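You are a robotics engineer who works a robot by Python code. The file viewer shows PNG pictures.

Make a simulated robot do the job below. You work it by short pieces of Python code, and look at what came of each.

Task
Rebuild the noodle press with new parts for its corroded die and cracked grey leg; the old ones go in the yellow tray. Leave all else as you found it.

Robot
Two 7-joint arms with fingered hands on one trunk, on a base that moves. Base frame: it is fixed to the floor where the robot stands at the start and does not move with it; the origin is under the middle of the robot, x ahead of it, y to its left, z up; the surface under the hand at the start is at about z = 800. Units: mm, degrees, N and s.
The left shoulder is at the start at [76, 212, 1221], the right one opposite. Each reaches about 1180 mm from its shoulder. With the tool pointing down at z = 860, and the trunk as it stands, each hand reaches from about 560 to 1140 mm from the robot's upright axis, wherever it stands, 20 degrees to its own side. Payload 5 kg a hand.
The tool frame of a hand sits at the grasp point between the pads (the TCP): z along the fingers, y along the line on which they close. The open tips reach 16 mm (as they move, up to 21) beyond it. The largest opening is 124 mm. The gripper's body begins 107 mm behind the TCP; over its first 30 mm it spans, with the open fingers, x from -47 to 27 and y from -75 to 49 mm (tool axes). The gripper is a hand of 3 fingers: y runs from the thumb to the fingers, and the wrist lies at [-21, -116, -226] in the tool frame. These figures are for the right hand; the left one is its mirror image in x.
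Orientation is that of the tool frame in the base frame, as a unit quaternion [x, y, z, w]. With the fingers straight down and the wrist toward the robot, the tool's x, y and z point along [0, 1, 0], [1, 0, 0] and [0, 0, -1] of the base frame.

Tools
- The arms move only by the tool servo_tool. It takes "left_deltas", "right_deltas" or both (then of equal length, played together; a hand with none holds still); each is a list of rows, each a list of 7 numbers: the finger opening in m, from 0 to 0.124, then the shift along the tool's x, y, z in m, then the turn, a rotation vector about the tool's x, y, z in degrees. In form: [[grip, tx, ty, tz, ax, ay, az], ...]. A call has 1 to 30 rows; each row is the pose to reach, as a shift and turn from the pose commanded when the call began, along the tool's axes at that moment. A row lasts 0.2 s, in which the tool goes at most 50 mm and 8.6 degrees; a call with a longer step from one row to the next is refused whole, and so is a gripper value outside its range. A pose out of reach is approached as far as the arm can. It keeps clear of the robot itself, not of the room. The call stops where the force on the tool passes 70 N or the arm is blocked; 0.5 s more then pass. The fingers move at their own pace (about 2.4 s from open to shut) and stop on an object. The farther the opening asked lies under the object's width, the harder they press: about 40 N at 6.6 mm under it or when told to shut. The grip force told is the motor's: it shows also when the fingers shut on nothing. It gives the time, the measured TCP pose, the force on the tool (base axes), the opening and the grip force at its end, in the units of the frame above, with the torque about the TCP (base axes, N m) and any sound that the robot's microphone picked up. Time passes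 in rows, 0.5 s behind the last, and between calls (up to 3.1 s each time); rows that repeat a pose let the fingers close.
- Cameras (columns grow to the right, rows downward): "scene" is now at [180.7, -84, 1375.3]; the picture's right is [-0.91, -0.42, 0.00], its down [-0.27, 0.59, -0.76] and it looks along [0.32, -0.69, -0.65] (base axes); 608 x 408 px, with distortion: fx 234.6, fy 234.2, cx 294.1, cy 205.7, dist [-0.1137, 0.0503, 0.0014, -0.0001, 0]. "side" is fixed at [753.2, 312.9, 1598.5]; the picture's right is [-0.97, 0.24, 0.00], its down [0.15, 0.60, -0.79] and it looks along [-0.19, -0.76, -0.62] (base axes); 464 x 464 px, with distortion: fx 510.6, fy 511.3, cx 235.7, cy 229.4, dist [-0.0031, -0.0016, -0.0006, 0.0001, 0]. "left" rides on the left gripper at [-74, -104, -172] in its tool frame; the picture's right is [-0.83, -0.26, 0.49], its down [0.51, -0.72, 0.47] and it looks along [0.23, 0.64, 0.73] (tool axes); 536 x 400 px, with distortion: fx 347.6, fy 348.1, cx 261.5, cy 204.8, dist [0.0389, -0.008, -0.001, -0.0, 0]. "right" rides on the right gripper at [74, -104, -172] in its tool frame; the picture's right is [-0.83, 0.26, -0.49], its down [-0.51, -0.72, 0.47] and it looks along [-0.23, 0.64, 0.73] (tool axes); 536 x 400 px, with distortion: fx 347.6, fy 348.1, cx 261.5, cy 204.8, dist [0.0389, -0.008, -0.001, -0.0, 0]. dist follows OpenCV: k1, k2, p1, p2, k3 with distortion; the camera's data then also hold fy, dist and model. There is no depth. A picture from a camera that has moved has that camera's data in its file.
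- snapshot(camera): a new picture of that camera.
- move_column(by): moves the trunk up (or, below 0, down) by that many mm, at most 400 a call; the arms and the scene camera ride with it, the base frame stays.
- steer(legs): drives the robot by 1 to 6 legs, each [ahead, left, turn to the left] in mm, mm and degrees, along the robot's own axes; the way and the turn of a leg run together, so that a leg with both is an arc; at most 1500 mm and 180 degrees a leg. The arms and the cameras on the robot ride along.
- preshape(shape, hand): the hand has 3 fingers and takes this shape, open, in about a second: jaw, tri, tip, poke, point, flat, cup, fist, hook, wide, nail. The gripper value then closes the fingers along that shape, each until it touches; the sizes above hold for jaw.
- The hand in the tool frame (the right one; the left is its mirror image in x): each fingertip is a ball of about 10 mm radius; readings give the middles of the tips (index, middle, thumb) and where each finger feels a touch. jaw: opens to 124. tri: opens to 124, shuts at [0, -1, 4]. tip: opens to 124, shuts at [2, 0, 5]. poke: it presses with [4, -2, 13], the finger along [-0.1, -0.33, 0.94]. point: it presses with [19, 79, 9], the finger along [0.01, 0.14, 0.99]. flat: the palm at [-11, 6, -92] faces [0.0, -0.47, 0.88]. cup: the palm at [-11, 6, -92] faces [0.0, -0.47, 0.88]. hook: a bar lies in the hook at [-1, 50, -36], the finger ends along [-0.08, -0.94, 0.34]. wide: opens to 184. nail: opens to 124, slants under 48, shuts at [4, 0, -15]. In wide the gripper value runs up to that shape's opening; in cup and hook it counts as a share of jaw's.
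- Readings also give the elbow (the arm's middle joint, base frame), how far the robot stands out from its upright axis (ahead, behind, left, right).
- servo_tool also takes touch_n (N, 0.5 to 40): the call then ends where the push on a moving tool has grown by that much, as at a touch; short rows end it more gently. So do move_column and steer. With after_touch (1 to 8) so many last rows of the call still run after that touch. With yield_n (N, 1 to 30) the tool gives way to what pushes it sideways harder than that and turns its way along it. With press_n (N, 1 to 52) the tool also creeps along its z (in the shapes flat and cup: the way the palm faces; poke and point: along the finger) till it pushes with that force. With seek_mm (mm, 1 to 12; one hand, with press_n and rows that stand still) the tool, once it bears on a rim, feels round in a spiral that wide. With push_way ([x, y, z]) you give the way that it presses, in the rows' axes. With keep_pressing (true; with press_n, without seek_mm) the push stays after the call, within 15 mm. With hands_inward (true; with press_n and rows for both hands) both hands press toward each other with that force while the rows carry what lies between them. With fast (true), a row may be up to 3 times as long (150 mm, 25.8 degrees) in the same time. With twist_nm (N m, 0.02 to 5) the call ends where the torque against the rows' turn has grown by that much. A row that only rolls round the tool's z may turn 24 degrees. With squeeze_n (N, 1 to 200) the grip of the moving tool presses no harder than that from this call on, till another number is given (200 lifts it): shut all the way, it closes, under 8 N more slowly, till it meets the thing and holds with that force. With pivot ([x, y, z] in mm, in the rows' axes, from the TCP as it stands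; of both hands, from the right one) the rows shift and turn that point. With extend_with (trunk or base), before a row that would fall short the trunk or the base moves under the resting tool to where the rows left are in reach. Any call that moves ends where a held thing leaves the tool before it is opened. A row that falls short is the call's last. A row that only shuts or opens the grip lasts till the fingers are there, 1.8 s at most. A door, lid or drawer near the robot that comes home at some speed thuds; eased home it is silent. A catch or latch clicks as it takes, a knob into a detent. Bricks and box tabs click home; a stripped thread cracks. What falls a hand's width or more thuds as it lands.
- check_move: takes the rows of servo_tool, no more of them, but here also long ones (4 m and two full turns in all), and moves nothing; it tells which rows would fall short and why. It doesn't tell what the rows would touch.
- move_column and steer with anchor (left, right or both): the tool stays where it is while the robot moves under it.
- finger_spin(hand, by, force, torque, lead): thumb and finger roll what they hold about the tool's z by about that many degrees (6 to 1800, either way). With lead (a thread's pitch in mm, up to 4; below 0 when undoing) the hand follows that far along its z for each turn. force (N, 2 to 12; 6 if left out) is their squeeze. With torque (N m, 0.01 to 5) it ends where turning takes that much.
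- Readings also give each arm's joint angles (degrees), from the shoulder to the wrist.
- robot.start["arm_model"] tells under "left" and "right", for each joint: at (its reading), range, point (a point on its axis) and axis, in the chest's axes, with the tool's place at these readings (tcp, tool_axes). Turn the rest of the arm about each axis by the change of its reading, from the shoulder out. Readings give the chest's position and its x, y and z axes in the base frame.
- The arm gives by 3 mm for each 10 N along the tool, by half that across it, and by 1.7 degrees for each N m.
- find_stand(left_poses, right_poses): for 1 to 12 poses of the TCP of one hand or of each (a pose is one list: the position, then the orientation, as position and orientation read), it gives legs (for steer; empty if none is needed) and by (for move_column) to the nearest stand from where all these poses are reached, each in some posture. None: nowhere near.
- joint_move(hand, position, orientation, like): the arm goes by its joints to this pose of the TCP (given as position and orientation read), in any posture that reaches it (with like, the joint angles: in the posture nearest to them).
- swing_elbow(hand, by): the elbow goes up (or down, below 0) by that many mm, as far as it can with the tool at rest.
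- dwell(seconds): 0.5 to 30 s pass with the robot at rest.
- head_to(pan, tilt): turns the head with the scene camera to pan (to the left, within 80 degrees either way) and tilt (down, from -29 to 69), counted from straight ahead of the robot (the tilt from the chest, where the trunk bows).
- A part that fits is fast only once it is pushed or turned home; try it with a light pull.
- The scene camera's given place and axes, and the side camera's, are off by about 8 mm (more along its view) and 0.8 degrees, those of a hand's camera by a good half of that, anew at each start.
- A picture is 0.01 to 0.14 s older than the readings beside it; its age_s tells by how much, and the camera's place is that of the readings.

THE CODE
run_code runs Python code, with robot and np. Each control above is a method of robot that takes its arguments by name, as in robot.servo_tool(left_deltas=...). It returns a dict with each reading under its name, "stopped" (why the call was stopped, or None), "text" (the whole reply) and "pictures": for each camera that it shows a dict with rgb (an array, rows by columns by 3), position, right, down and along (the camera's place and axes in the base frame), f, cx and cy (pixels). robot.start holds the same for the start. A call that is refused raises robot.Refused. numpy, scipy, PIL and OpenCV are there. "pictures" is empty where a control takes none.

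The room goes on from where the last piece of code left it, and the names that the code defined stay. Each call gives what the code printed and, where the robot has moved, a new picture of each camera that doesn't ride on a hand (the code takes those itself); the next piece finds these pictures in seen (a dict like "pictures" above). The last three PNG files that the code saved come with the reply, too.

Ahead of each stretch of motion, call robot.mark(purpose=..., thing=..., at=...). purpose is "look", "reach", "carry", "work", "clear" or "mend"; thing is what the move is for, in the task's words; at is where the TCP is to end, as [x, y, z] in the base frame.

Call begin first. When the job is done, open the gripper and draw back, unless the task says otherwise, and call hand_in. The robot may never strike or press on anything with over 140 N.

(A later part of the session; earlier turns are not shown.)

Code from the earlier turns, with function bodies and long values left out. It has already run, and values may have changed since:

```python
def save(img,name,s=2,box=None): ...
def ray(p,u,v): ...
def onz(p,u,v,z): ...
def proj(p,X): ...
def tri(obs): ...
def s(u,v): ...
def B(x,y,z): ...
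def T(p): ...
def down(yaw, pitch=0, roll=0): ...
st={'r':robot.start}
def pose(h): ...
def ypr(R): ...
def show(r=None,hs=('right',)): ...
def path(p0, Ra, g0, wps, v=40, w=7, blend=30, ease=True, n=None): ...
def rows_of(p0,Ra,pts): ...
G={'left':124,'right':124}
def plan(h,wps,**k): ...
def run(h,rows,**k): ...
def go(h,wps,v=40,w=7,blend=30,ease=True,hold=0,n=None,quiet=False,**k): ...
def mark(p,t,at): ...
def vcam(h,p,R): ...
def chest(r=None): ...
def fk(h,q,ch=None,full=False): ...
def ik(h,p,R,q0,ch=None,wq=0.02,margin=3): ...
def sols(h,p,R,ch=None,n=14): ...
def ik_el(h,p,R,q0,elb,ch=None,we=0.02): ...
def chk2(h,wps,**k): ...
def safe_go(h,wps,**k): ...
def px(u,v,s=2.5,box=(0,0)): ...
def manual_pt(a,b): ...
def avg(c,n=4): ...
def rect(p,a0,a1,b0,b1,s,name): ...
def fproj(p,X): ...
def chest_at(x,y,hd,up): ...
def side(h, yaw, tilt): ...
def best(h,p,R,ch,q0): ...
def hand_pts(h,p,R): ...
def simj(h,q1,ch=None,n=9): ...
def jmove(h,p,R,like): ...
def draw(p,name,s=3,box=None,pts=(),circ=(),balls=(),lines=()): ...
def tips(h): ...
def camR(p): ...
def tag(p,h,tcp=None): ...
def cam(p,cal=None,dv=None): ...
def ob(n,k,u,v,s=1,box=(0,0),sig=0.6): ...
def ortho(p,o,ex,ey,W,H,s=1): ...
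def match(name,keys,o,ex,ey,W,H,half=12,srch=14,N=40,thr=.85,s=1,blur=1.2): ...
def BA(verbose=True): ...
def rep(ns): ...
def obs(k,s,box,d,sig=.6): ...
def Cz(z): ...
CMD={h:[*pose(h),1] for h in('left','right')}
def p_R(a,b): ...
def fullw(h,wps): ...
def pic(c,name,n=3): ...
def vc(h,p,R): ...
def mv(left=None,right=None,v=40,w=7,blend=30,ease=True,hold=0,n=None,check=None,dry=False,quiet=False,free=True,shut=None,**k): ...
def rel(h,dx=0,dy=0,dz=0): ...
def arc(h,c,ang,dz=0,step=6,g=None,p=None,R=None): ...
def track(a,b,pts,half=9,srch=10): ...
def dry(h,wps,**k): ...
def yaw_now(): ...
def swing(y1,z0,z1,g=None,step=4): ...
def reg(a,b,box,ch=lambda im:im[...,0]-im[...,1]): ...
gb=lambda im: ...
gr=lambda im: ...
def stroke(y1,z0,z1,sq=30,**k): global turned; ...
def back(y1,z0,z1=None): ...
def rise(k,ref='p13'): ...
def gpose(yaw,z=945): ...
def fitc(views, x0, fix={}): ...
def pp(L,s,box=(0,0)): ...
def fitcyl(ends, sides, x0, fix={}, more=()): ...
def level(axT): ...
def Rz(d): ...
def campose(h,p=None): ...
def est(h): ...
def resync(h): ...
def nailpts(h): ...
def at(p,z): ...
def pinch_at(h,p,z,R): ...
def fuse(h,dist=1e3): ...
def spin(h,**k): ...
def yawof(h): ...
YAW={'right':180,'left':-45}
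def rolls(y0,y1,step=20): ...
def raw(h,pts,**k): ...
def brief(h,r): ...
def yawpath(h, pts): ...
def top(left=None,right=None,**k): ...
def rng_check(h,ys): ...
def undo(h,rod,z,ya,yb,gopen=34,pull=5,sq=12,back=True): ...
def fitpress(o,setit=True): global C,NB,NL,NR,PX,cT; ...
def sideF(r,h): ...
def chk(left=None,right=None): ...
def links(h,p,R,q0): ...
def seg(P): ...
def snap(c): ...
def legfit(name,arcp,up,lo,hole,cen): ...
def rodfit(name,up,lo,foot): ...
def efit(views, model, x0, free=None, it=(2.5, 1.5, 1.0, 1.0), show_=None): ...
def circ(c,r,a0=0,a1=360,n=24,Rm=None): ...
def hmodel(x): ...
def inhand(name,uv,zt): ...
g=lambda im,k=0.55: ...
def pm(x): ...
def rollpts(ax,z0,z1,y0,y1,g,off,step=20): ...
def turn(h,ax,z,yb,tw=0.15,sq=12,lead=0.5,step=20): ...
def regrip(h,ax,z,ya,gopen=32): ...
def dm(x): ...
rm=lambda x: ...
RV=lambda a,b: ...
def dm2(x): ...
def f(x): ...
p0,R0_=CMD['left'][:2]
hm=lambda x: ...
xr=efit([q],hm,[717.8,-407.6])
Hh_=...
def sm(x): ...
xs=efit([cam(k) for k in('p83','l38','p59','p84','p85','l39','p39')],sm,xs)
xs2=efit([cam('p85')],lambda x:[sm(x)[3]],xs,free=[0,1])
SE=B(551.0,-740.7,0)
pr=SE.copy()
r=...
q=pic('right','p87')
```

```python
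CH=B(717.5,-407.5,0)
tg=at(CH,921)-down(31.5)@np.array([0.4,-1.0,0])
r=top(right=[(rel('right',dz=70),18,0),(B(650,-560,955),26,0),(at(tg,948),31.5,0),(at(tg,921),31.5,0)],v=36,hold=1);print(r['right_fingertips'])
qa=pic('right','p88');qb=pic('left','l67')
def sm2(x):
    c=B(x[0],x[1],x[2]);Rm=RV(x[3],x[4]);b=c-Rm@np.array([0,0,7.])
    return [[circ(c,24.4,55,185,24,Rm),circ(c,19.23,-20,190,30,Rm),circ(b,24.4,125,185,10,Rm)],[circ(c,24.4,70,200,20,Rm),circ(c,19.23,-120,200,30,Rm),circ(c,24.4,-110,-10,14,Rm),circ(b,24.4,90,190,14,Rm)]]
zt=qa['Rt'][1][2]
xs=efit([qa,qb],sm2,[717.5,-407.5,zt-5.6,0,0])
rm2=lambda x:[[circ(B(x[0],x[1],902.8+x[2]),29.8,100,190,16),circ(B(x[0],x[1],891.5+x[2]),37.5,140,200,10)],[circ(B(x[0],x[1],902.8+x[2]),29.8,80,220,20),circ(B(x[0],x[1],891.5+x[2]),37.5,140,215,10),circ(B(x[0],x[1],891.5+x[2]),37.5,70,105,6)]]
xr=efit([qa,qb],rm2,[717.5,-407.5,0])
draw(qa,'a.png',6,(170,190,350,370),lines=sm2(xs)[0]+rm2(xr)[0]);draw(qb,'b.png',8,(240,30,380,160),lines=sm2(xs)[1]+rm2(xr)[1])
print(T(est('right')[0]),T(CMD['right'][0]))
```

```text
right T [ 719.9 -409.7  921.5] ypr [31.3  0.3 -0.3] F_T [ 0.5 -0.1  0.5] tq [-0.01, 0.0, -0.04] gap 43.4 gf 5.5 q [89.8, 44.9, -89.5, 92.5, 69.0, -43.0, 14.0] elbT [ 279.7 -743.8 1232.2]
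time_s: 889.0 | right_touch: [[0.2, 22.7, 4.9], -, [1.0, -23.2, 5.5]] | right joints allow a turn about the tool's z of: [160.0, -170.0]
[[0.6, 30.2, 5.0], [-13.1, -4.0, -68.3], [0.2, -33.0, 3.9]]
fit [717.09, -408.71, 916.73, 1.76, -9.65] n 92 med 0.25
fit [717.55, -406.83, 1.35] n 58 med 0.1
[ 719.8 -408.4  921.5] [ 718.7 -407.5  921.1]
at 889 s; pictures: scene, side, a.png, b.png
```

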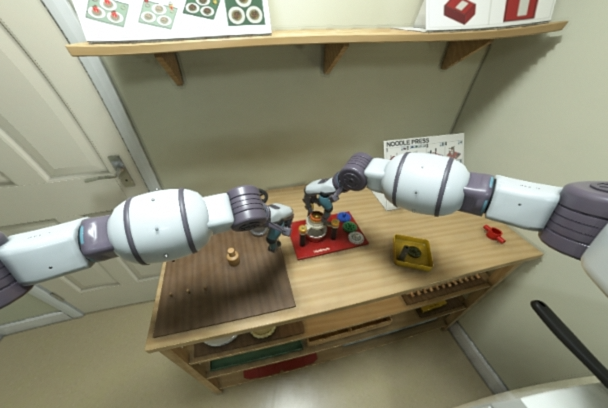

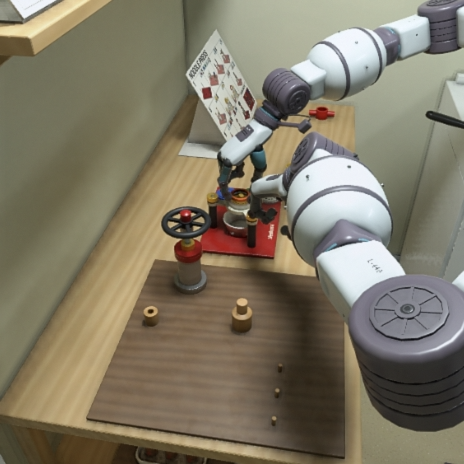

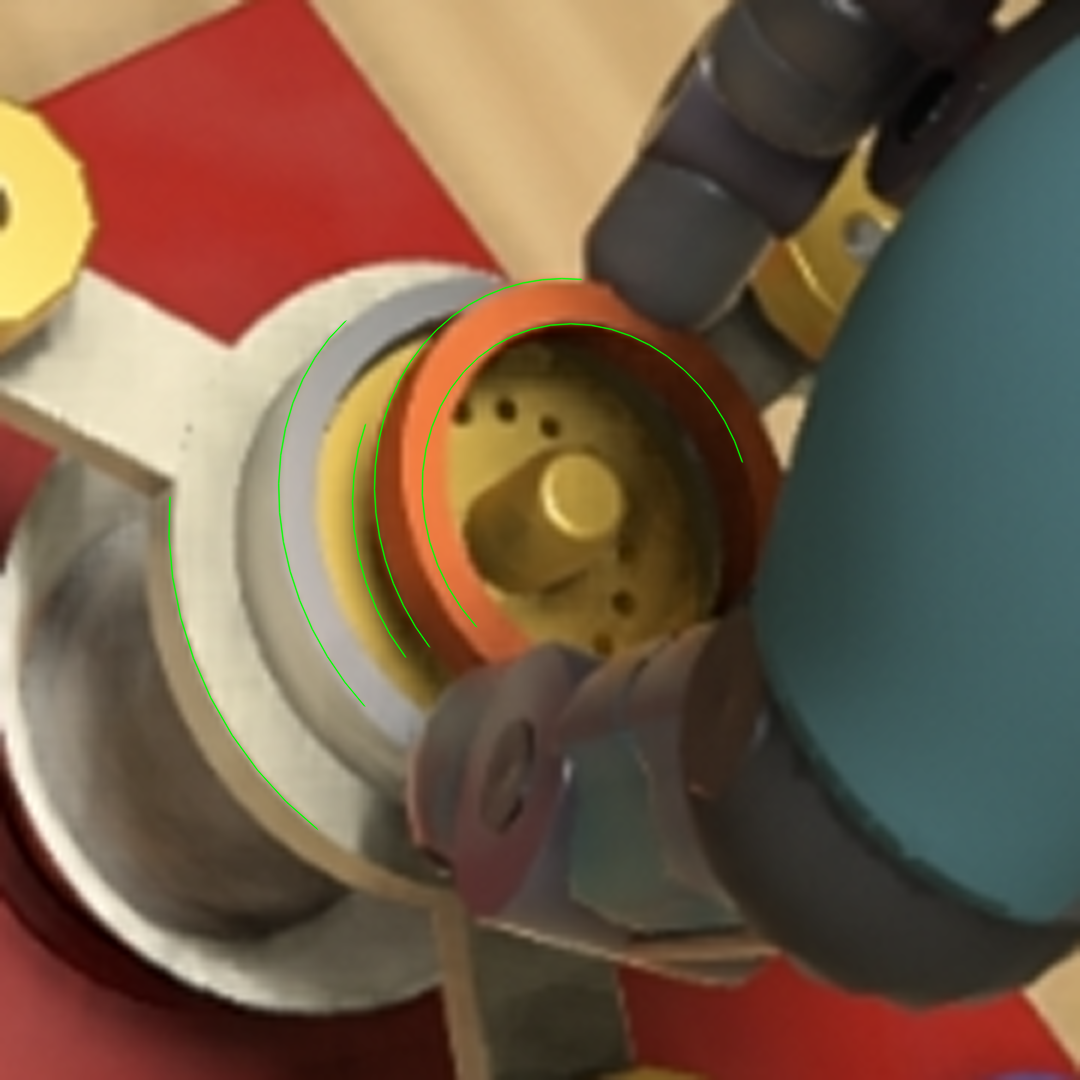

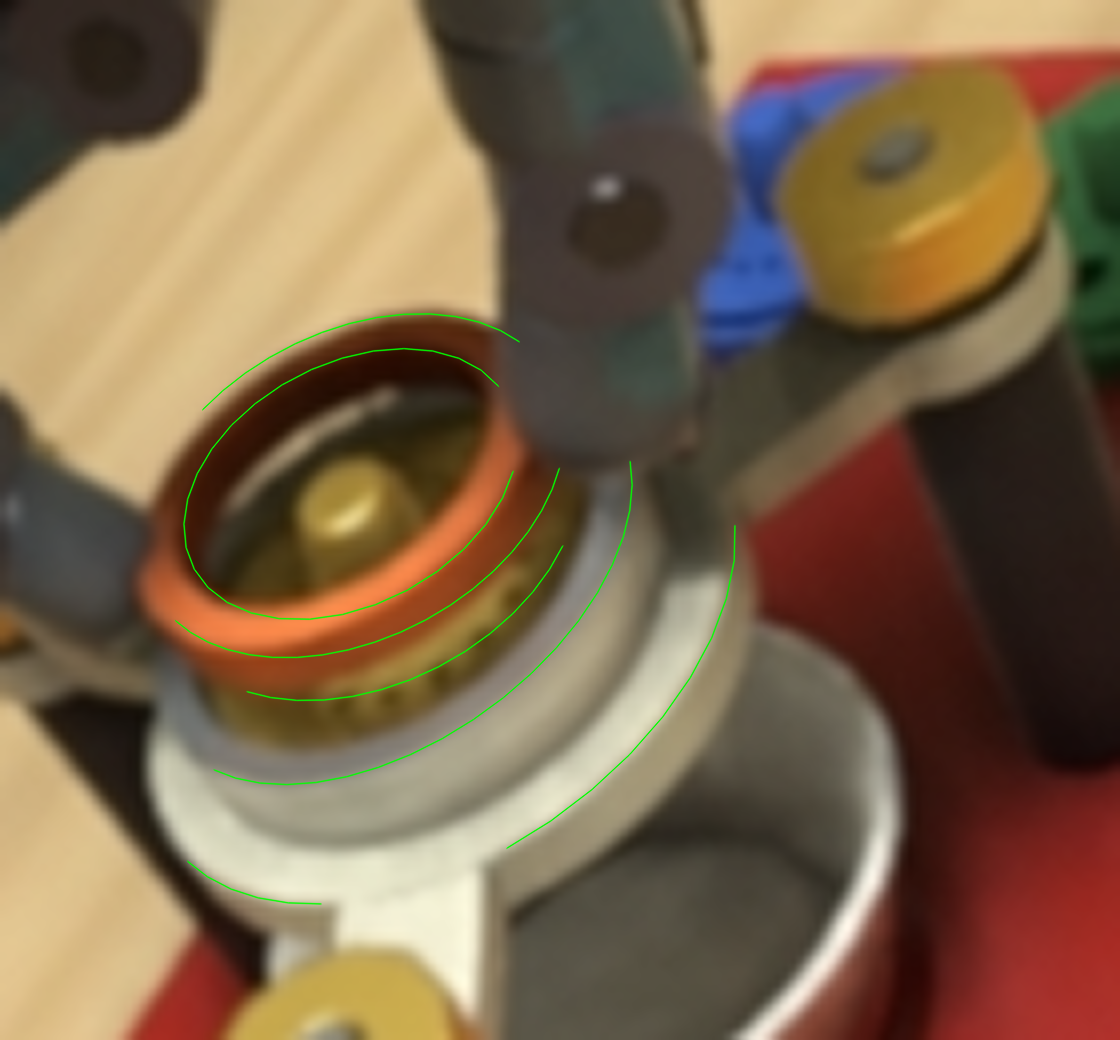

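```python
ba=(170,190);bb=(240,30)
ends=[(qa,pp([(580,281),(520,285),(460,318),(420,372),(402,450),(408,540),(435,610),(475,655),(730,375),(765,435)],6,ba),0,24.4),
      (qa,pp([(570,324),(510,340),(465,385),(446,460),(455,540),(490,605),(640,338),(700,385),(745,460),(757,530)],6,ba),0,19.23),
      (qa,pp([(376,470),(380,540),(405,620),(440,672)],6,ba),-7,24.4),
      (qb,pp([(420,312),(340,326),(260,370),(200,428),(160,492),(480,322)],8,bb),0,24.4),
      (qb,pp([(215,590),(270,601),(330,592),(400,555),(455,495),(485,430)],8,bb),0,19.23),
      (qb,pp([(220,676),(290,684),(360,662),(440,610),(510,535)],8,bb),-7,24.4)]
a=fitcyl(ends,[],[719,-408.5,917,24.4,0,0],fix={'r':24.4})
xs=efit([qa,qb],sm2,[a[0],a[1],a[2],-a[5],a[4]],it=(1.0,0.8,0.8))
draw(qa,'a.png',6,(170,190,350,370),lines=sm2(xs)[0]+rm2(xr)[0]);draw(qb,'b.png',8,(240,30,380,160),lines=sm2(xs)[1]+rm2(xr)[1])
```

```text
{'x': 718.0, 'y': -409.2, 'z': 918.2, 'r': 24.4, 'ax': -0.6, 'ay': -2.4} sd [0.2 0.1 0.2 0.3 0.4] rms 0.74
fit [719.13, -408.97, 917.1, 0.97, -0.77] n 139 med 0.22
at 889 s; pictures: a.png, b.png
```

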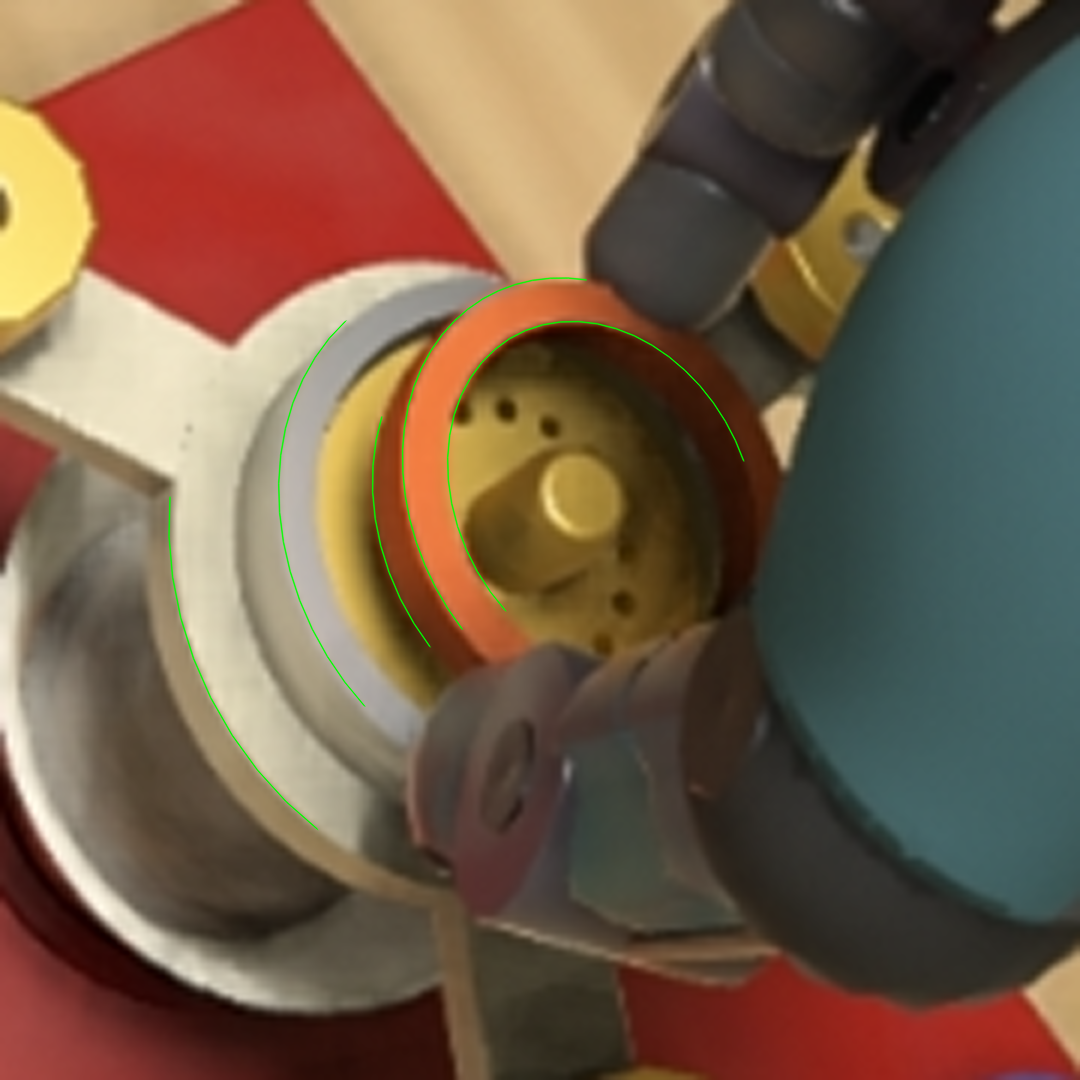

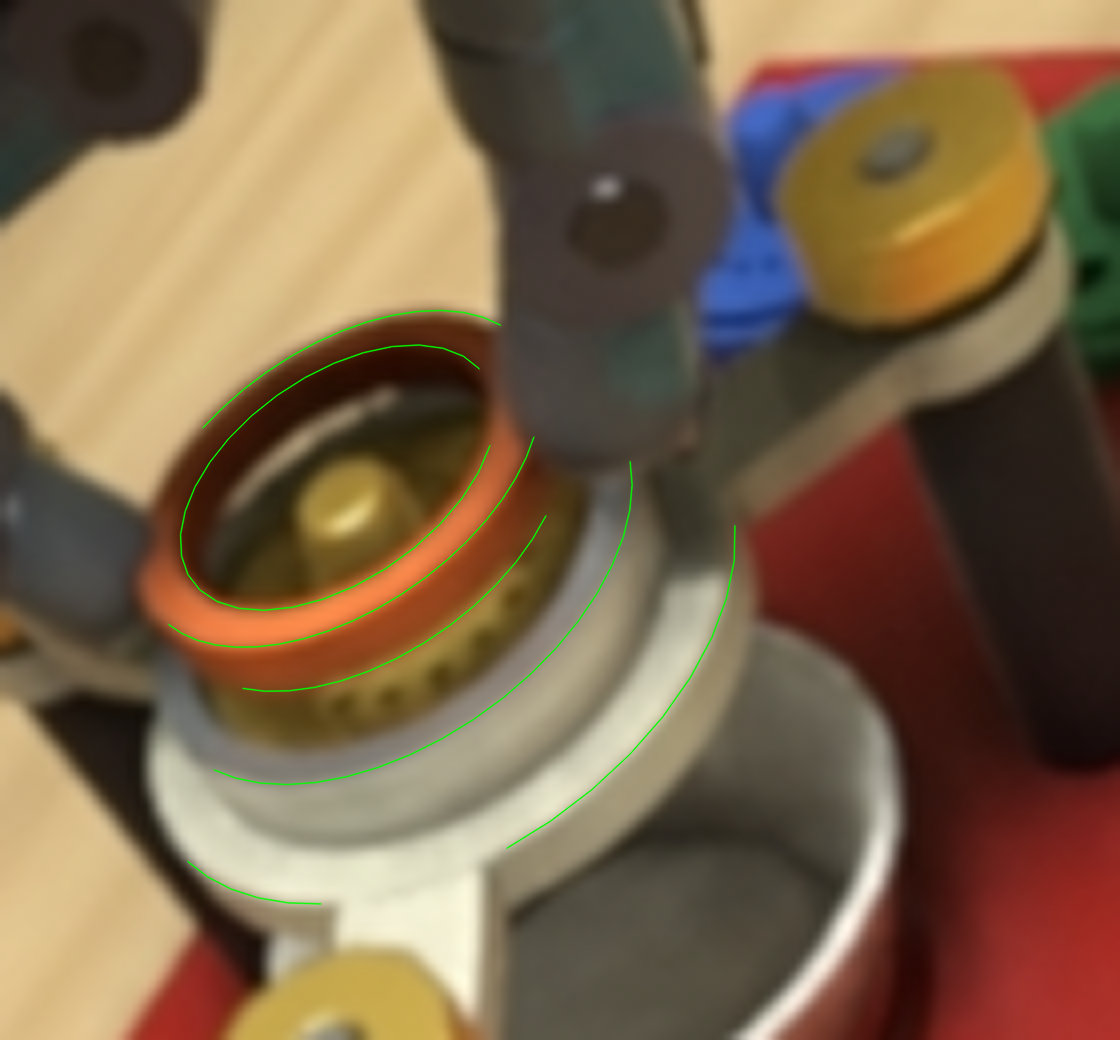

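```python
r=mv(right=[(rel('right',-0.8,1.8,-4),None,0)],v=3,hold=1,ease=False,free=False,quiet=True);brief('right',r)
qa=pic('right','p89');qb=pic('left','l68')
d_=T(qa['Rt'][1]-cam('p88')['Rt'][1]);print(d_)
xs=efit([qa,qb],sm2,np.r_[xs[:3]+d_,xs[3:]],it=(1.2,0.8,0.8))
xr=efit([qa,qb],rm2,xr,it=(1.5,1,1));print('seal-rim',xs[:2]-xr[:2],xs[2]-7-902.8-xr[2])
draw(qa,'a.png',6,(170,190,350,370),lines=sm2(xs)[0]+rm2(xr)[0]);draw(qb,'b.png',8,(240,30,380,160),lines=sm2(xs)[1]+rm2(xr)[1])
print(T(est('right')[0]),T(CMD['right'][0]))
```

```text
right T [ 717.5 -406.1  917.6] yaw 31.3 mF [0.1 0.6 2.4] tq [0.01, 0.01, 0.01] gap 40.1 t 890.1 None []
[-2.2  2.4 -3.9]
fit [717.03, -406.74, 912.9, 1.66, 2.88] n 65 med 0.19
fit [716.3, -406.43, 2.32] n 53 med 0.14
seal-rim [ 0.7 -0.3] 0.7788288631800966
[ 717.6 -406.   917.6] [ 717.9 -405.7  917.1]
at 890 s; pictures: scene, side, a.png, b.png
```

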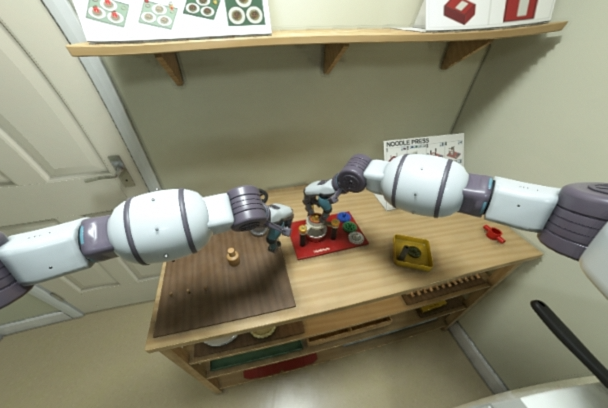

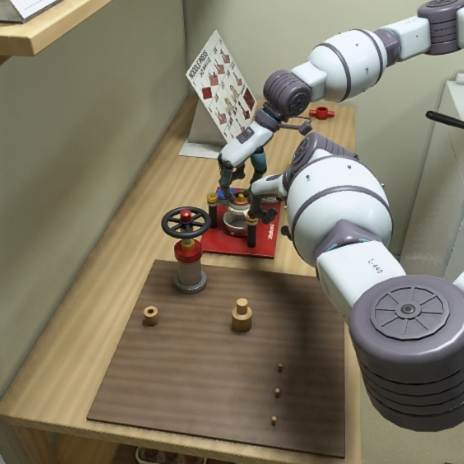

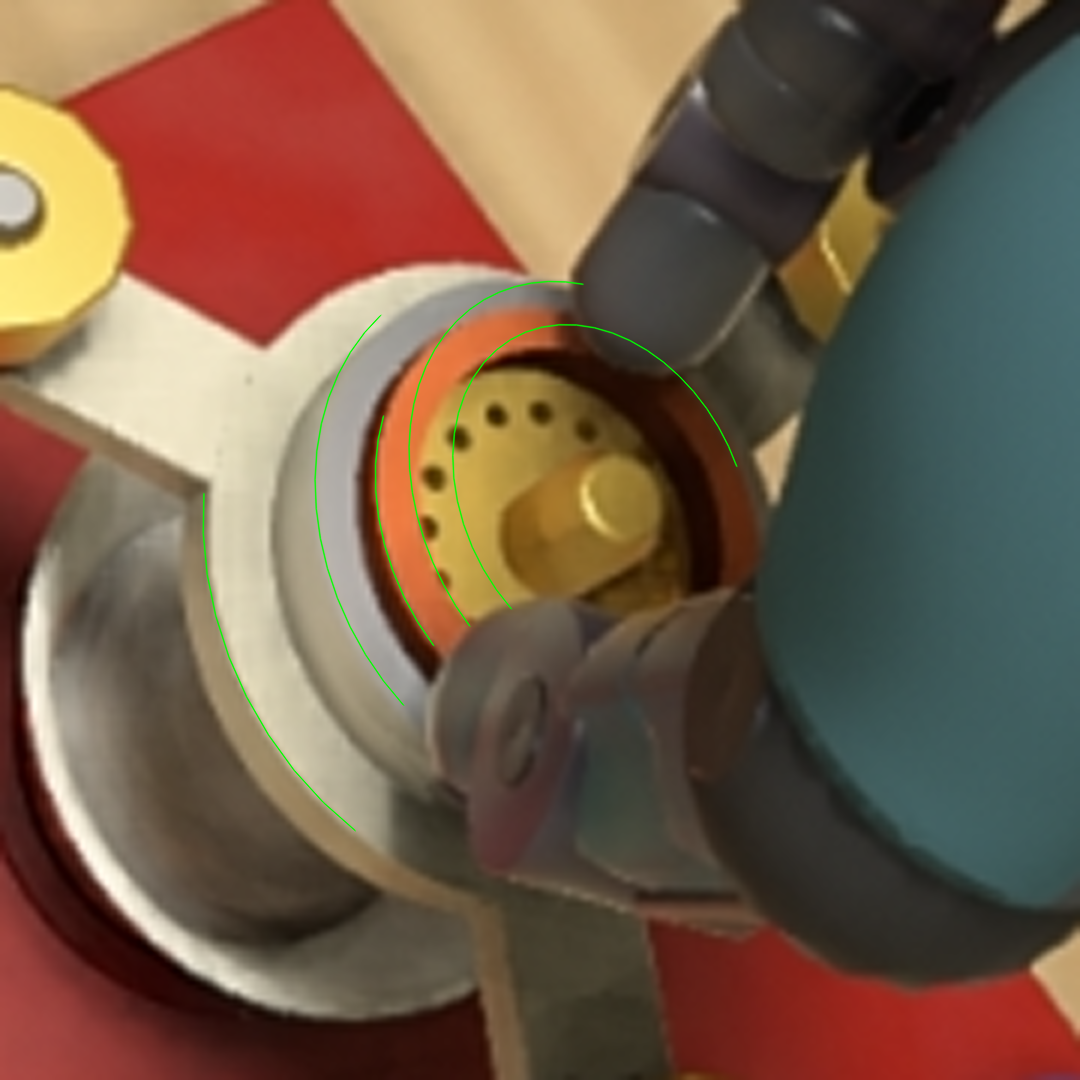

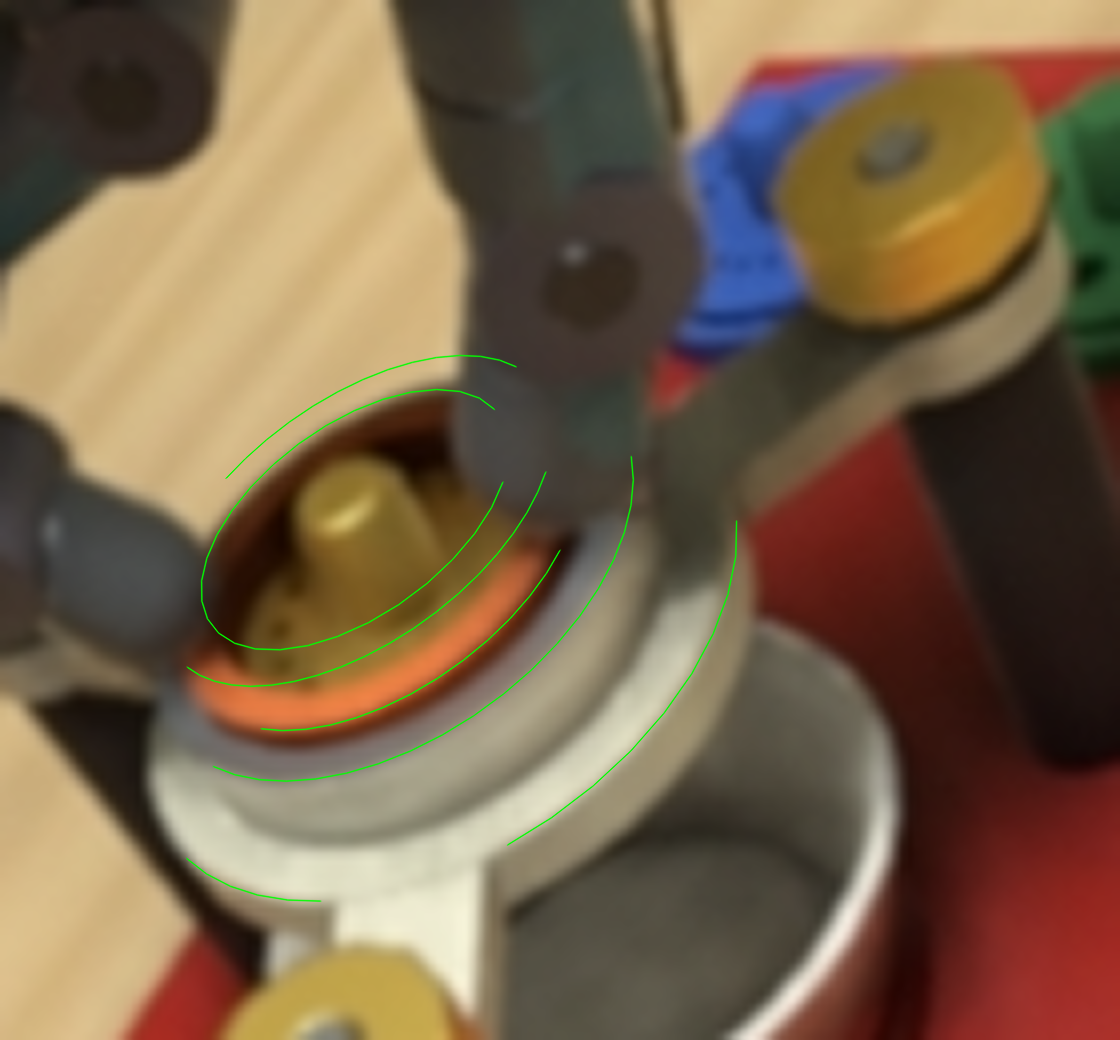

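```python
print(st['r']['text'][-900:])
p0,R0_=CMD['right'][:2]
WR=B(640,-545,955)
mark('clear','seal',WR)
G['right']=42
r=top(right=[(at(p0,927),31.5,46),(at(p0,960),31.5,60),(WR,45,70)],v=22,hold=1)
qa=pic('right','p90');qb=pic('left','l69')
def sm3(x):
    c=B(x[0],x[1],x[2]);Rm=RV(x[3],x[4])
    return [[circ(c,24.4,0,350,36,Rm),circ(c,19.23,0,350,30,Rm)],[circ(c,24.4,0,350,36,Rm),circ(c,19.23,90,230,16,Rm)]]
rm3=lambda x:[[circ(B(x[0],x[1],902.8+x[2]),29.8,0,350,36),circ(B(x[0],x[1],891.5+x[2]),37.5,140,220,10)],[circ(B(x[0],x[1],902.8+x[2]),29.8,80,220,20),circ(B(x[0],x[1],891.5+x[2]),37.5,140,215,10),circ(B(x[0],x[1],891.5+x[2]),37.5,70,105,6)]]
xr=efit([qa,qb],rm3,[717.3,-407.2,0.5])
xs=efit([qa,qb],sm3,[xr[0],xr[1],905.8+xr[2],0,0],it=(1.2,0.8,0.8))
u=fproj(qa,at(CH,903))[0].astype(int);draw(qa,'a.png',9,(u[0]-55,u[1]-55,u[0]+55,u[1]+55),lines=sm3(xs)[0]);draw(qb,'b.png',8,(240,30,380,160),lines=sm3(xs)[1])
```

```text
12.8, -3.4, -56.7], [-2.7, -30.9, -16.0]]
left_joint angles: [85.9, 38.6, -88.4, 111.2, 41.9, -60.9, 54.8]
left_elbow: [502.0, 54.1, 1202.1]
right_position: [491.4, -662.0, 917.6]
right_orientation: [0.66, 0.751, 0.001, 0.005]
right_wrist_force: [0.3, 0.5, 2.4]
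right_wrist_torque: [0.01, 0.01, 0.01]
right_finger_gap: 40.1
right_grasp_force: 0.1
right_shape: tip
right_fingertips: [[2.2, 25.3, 3.6], [-13.2, -4.0, -69.3], [1.3, -27.4, 2.7]]
right_joint angles: [89.4, 44.8, -89.5, 92.6, 68.3, -42.9, 14.4]
right_elbow: [-43.3, -793.9, 1230.6]
right joints allow a turn about the tool's z of: [160.0, -170.0]
trunk travel left (down, up): [-520.0, 44.0]
robot x, y, heading: [-96.7, -144.5, -31.6]
stands out: [833.0, 260.0, 558.0, 605.0]
chest position: [-84.9, -152.6, 1341.8]
chest axes: [[0.818, -0.5041, -0.2772], [0.5246, 0.8513, -0.0001], [0.236, -0.1454, 0.9608]]
head pan, tilt: [-5.1, 42.0]
right T [ 639.5 -545.9  956.1] ypr [44.9  0.1  0.1] F_T [ 0.1  0.3 -0.6] tq [0.01, -0.01, 0.0] gap 69.2 gf 0.2 q [88.7, 60.7, -85.2, 96.2, 94.5, -45.5, -23.4] elbT [ 173.5 -819.4 1258.5]
time_s: 892.9 | right joints allow a turn about the tool's z of: [180.0, -160.0]
fit [717.86, -407.37, 0.65] n 77 med 0.27
fit [718.24, -406.46, 906.17, 0.5, -0.04] n 106 med 0.23
at 893 s; pictures: scene, side, a.png, b.png
```

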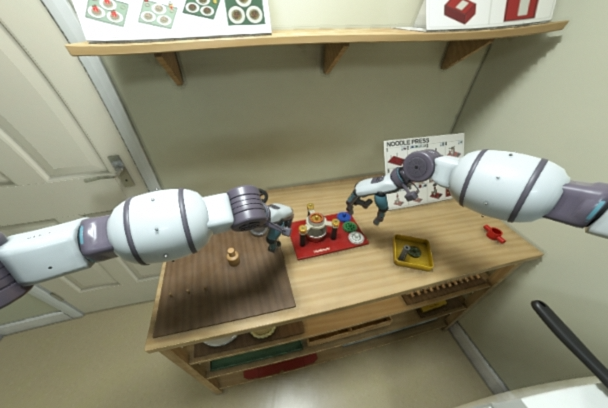

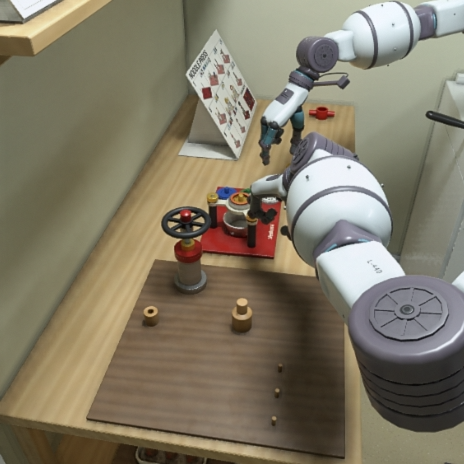

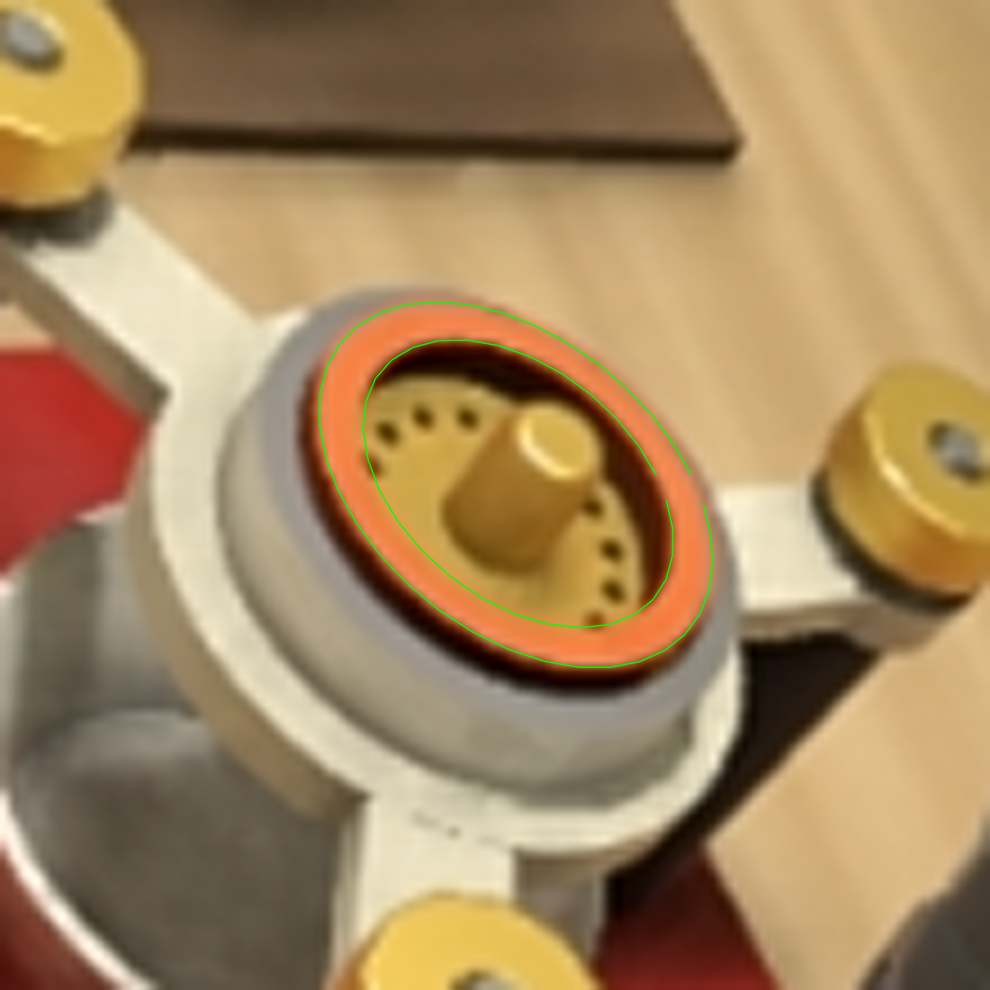

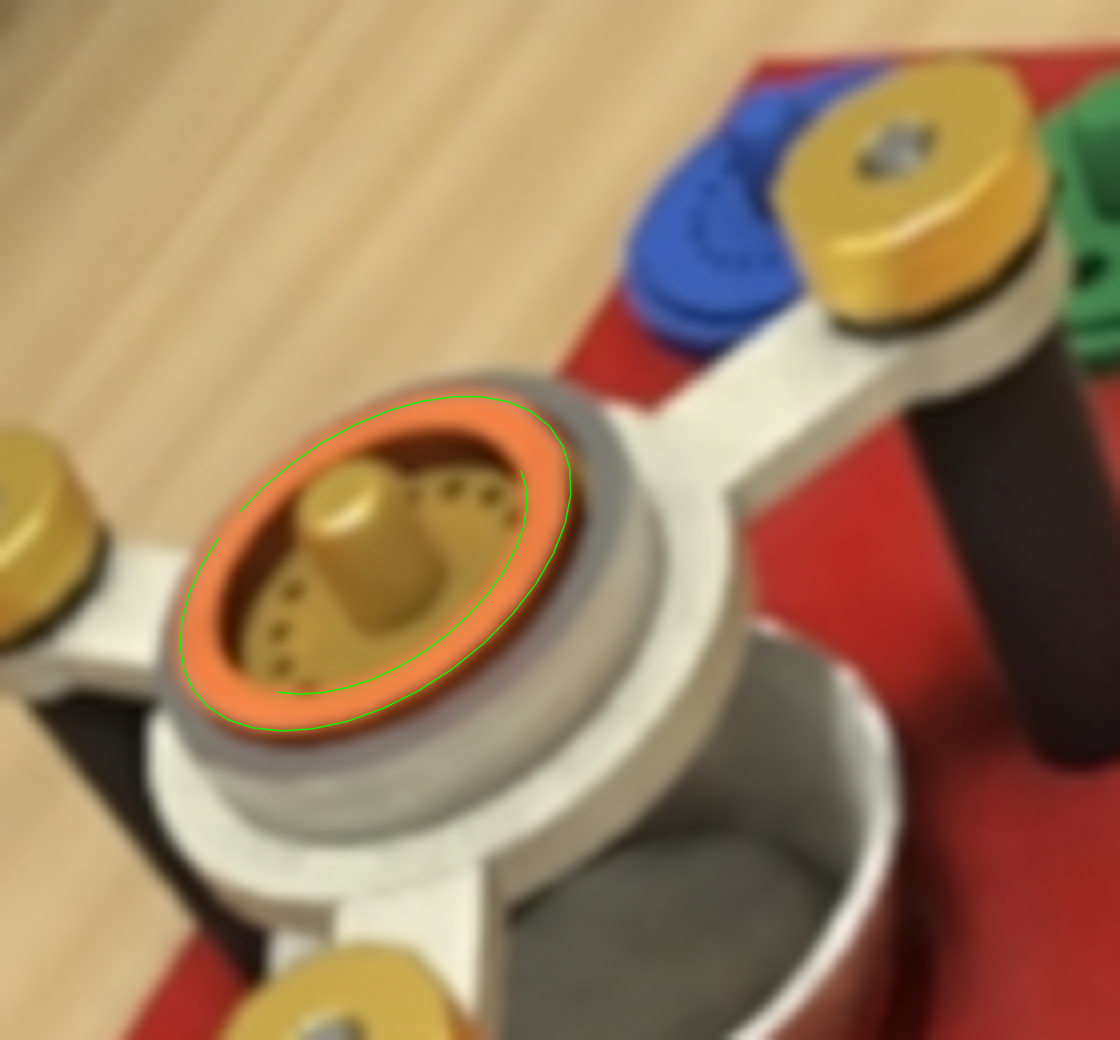

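```python
X,e=tri([(cam('l40'),*px(849,277)),(cam('p69'),*px(746,157))]);print(T(X),e)
PI=X.copy()
mark('reach','piston',at(PI,868))
r=robot.preshape(shape='tri',hand='left');st['r']=r;G['left']=124
r=top(left=[(B(640,-170,945),-27,80),(at(PI,930),-20,50),(at(PI,908),-20,42)],v=30,hold=1)
q=pic('left','l70');draw(q,'b.png',5,(180,180,400,400),circ=[(at(PI,X[2]),11),(at(PI,808),20),(at(PI,846.6),20)])
print(T(est('left')[0]),T(CMD['left'][0]))
```

```text
[663.7 -96.1 874.4] [0.7, 0.7]
left T [662.6 -95.  907.2] ypr [-19.9  -0.   -0.1] F_T [ 0.6 -0.5 -0.5] tq [0.01, 0.0, -0.01] gap 43.2 gf 0.1 q [83.2, 53.7, -87.1, 113.0, 39.3, -58.5, 59.8] elbT [ 368.2  353.4 1213. ]
time_s: 896.8 | left joints allow a turn about the tool's z of: [210.0, -120.0]
[661.6 -95.1 907.5] [663.4 -96.  907.9]
at 897 s; pictures: scene, side, b.png
```

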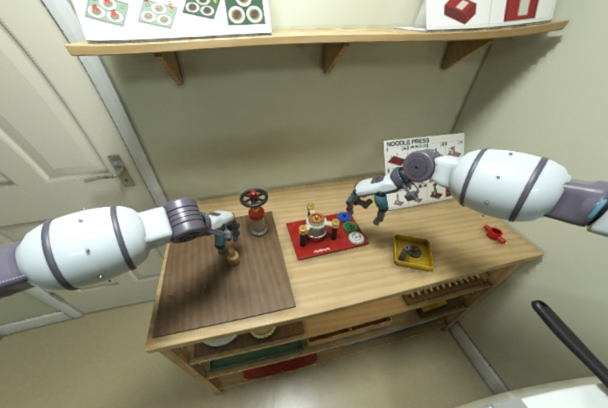

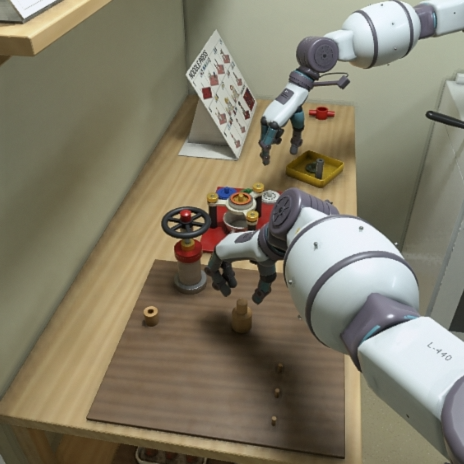

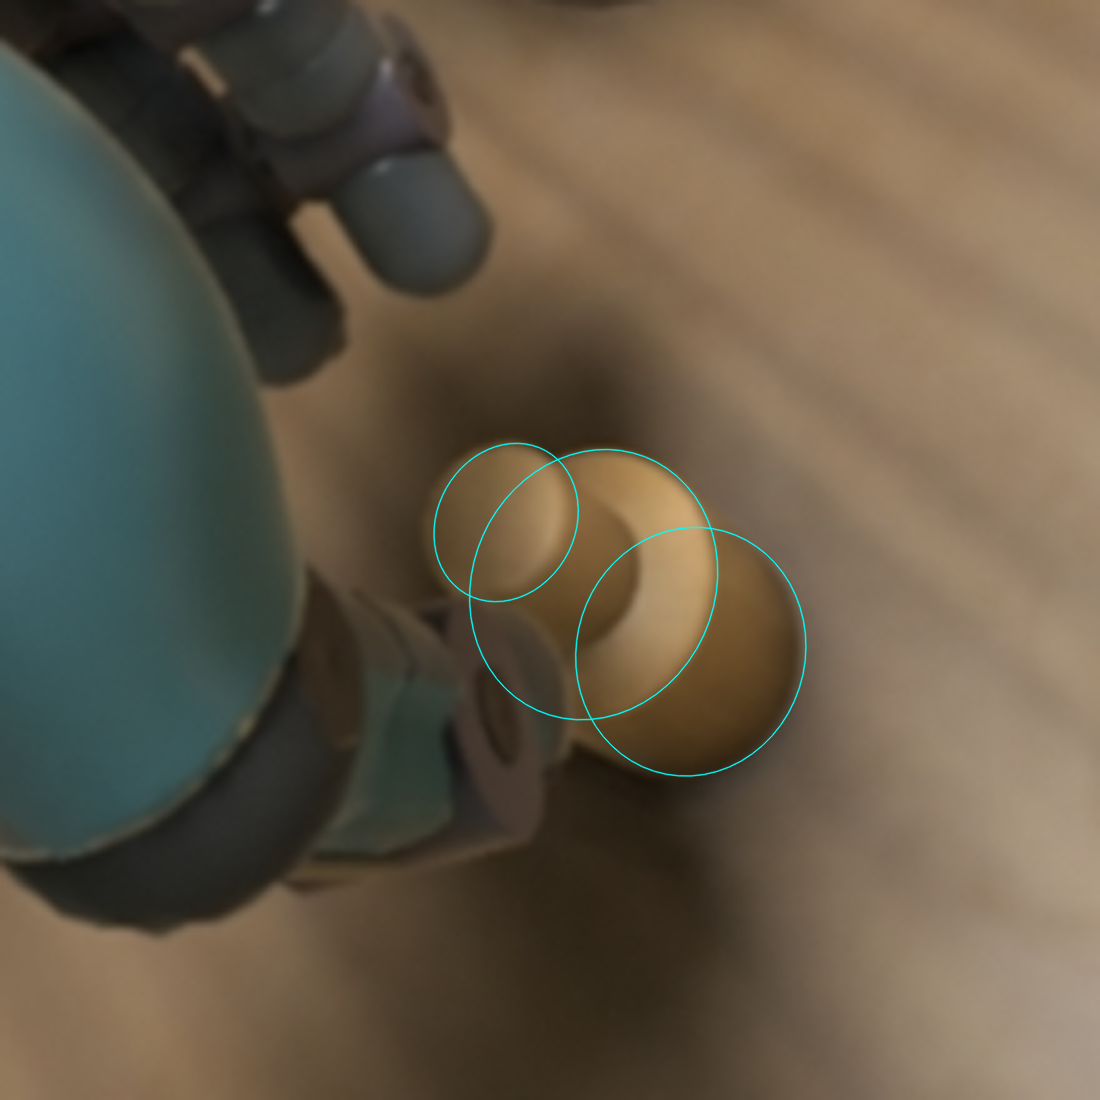

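```python
fuse('left',0)
PI=B(663.9,-96.0,0)
r=top(left=[(at(PI,870),-20,38)],v=12,touch_n=4,hold=1,quiet=True);brief('left',r)
if not r['stopped']:
    P_=CMD['left'][:2];r=raw('left',[(*P_,38),(*P_,0),(*P_,0),(*P_,0)],squeeze_n=11);show(r,('left',));print(r['left_fingertips'])
q=pic('left','l71');draw(q,'b.png',5,(180,180,400,400),circ=[(at(PI,876),11),(at(PI,808),20),(at(PI,846.6),20)])
zgp=est('left')[0][2];print(T(est('left')[0]),T(CMD['left'][0]))
```

```text
left T [664.1 -96.3 870. ] yaw -19.9 mF [-0.3 -0.9  0.5] tq [0.01, 0.04, 0.01] gap 39.1 t 898.7 None []
left T [663.9 -96.6 870.2] ypr [-19.9  -0.   -0.1] F_T [-0.7  0.8  0.6] tq [0.0, -0.01, -0.07] gap 12.9 gf 7.9 q [80.0, 52.5, -87.4, 110.4, 36.0, -56.3, 60.6] elbT [ 367.8  349.8 1195. ]
time_s: 900.7 | left_mean force: [-0.17, 0.07, 0.1] | left_touch: [[-5.9, 9.7, 5.4], [7.8, 9.9, 6.3], [-0.3, -7.5, 4.1]] | right_mean force: [0.15, -0.05, 0.12] | left joints allow a turn about the tool's z of: [210.0, -120.0]
[[-12.2, 14.9, 5.0], [13.3, 16.0, 5.5], [0.7, -17.0, 3.3]]
[663.6 -96.3 870.2] [663.9 -96.  870. ]
at 901 s; pictures: scene, side, b.png
```

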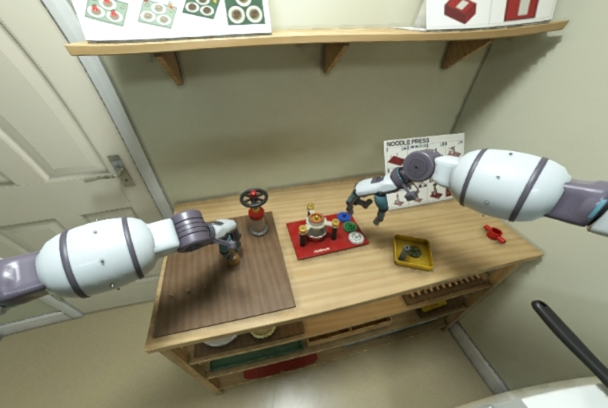

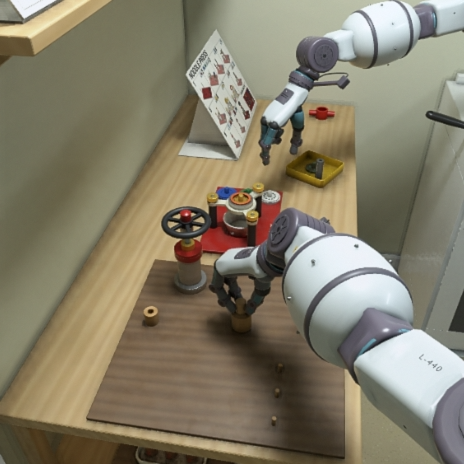

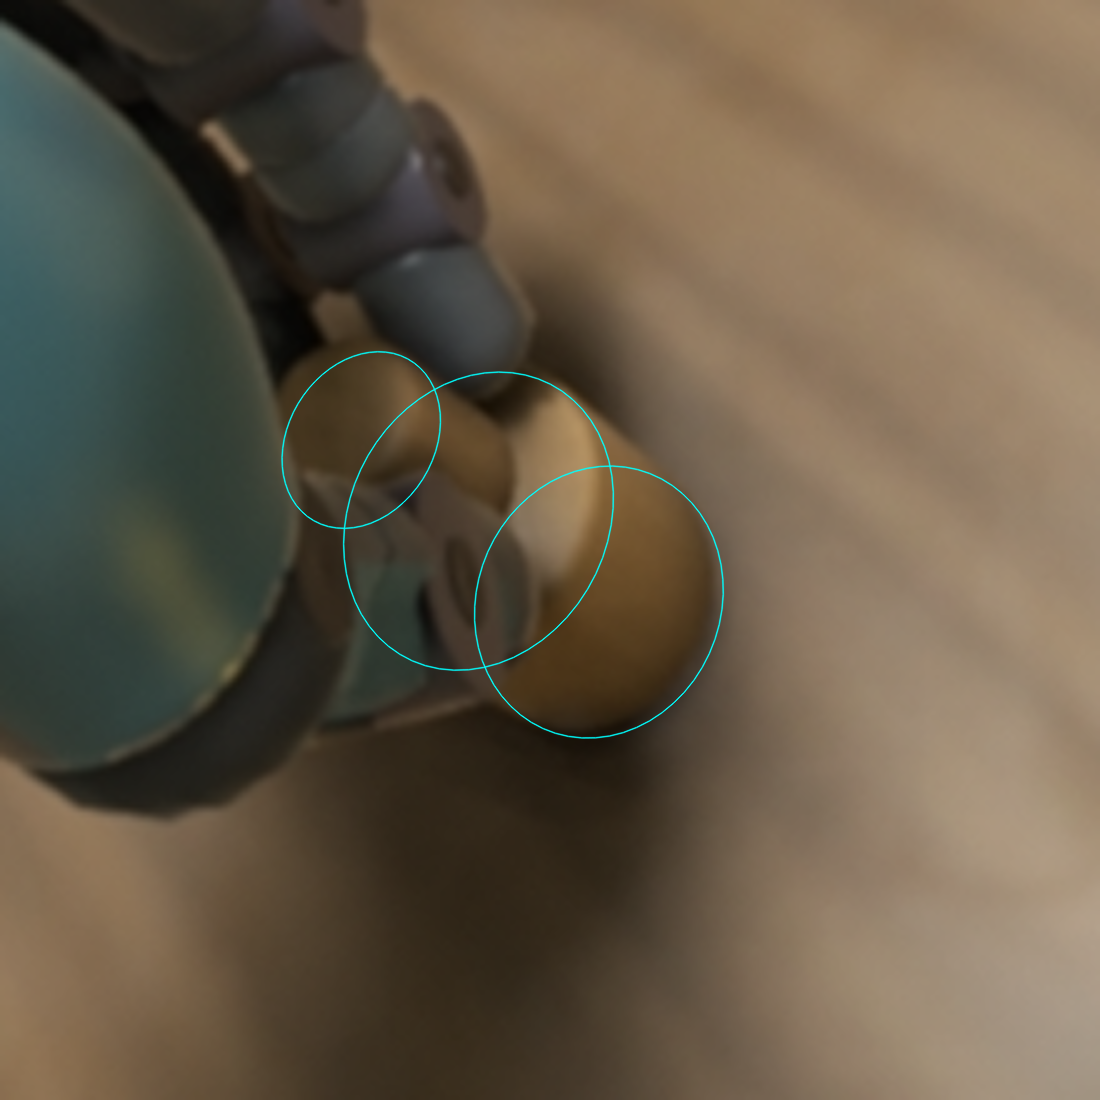

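```python
CH=B(717.5,-407.4,0)
tg=at(CH,984)-down(-28.5)@np.array([0.3,1.0,0])
mark('carry','piston',at(tg,977))
r=top(left=[(rel('left',dz=60),-20,0),(B(650,-220,1000),-24,0),(at(tg,1004),-28.5,0),(at(tg,985),-28.5,0)],v=32,hold=2);print(r['left_fingertips'])
qb=pic('left','l72');qa=pic('right','p91')
zt=qb['Rt'][1][2]
cs=[(at(CH,zt-62),20),(at(CH,zt-23.4),20),(at(CH,zt+5.8),11),(at(CH,902.8),29.8)]
draw(qb,'b.png',5,(200,200,420,400),circ=cs);draw(qa,'a.png',2.5,circ=cs)
print(T(est('left')[0]),T(CMD['left'][0]))
```

```text
left T [ 717.9 -407.9  985.1] ypr [-28.5  -0.   -0.1] F_T [-0.2 -0.2  1.1] tq [-0.01, -0.01, 0.02] gap 10.5 gf 8.0 q [91.7, 18.7, -85.4, 88.7, 46.7, -66.1, 55.3] elbT [ 495.9   90.7 1223.3]
time_s: 904.4 | left_mean force: [-0.02, 0.29, -0.35] | left_touch: [[-5.9, 10.2, 4.7], [8.1, 9.7, 4.7], [0.7, -8.3, 4.0]] | right_mean force: [0.41, -0.32, -0.02] | left joints allow a turn about the tool's z of: [140.0, -150.0]
[[-11.6, 14.4, 5.7], [11.9, 15.0, 4.5], [0.4, -16.6, 4.0]]
[ 718.1 -407.6  985.2] [ 716.7 -407.2  985. ]
at 904 s; pictures: scene, side, b.png, a.png
```

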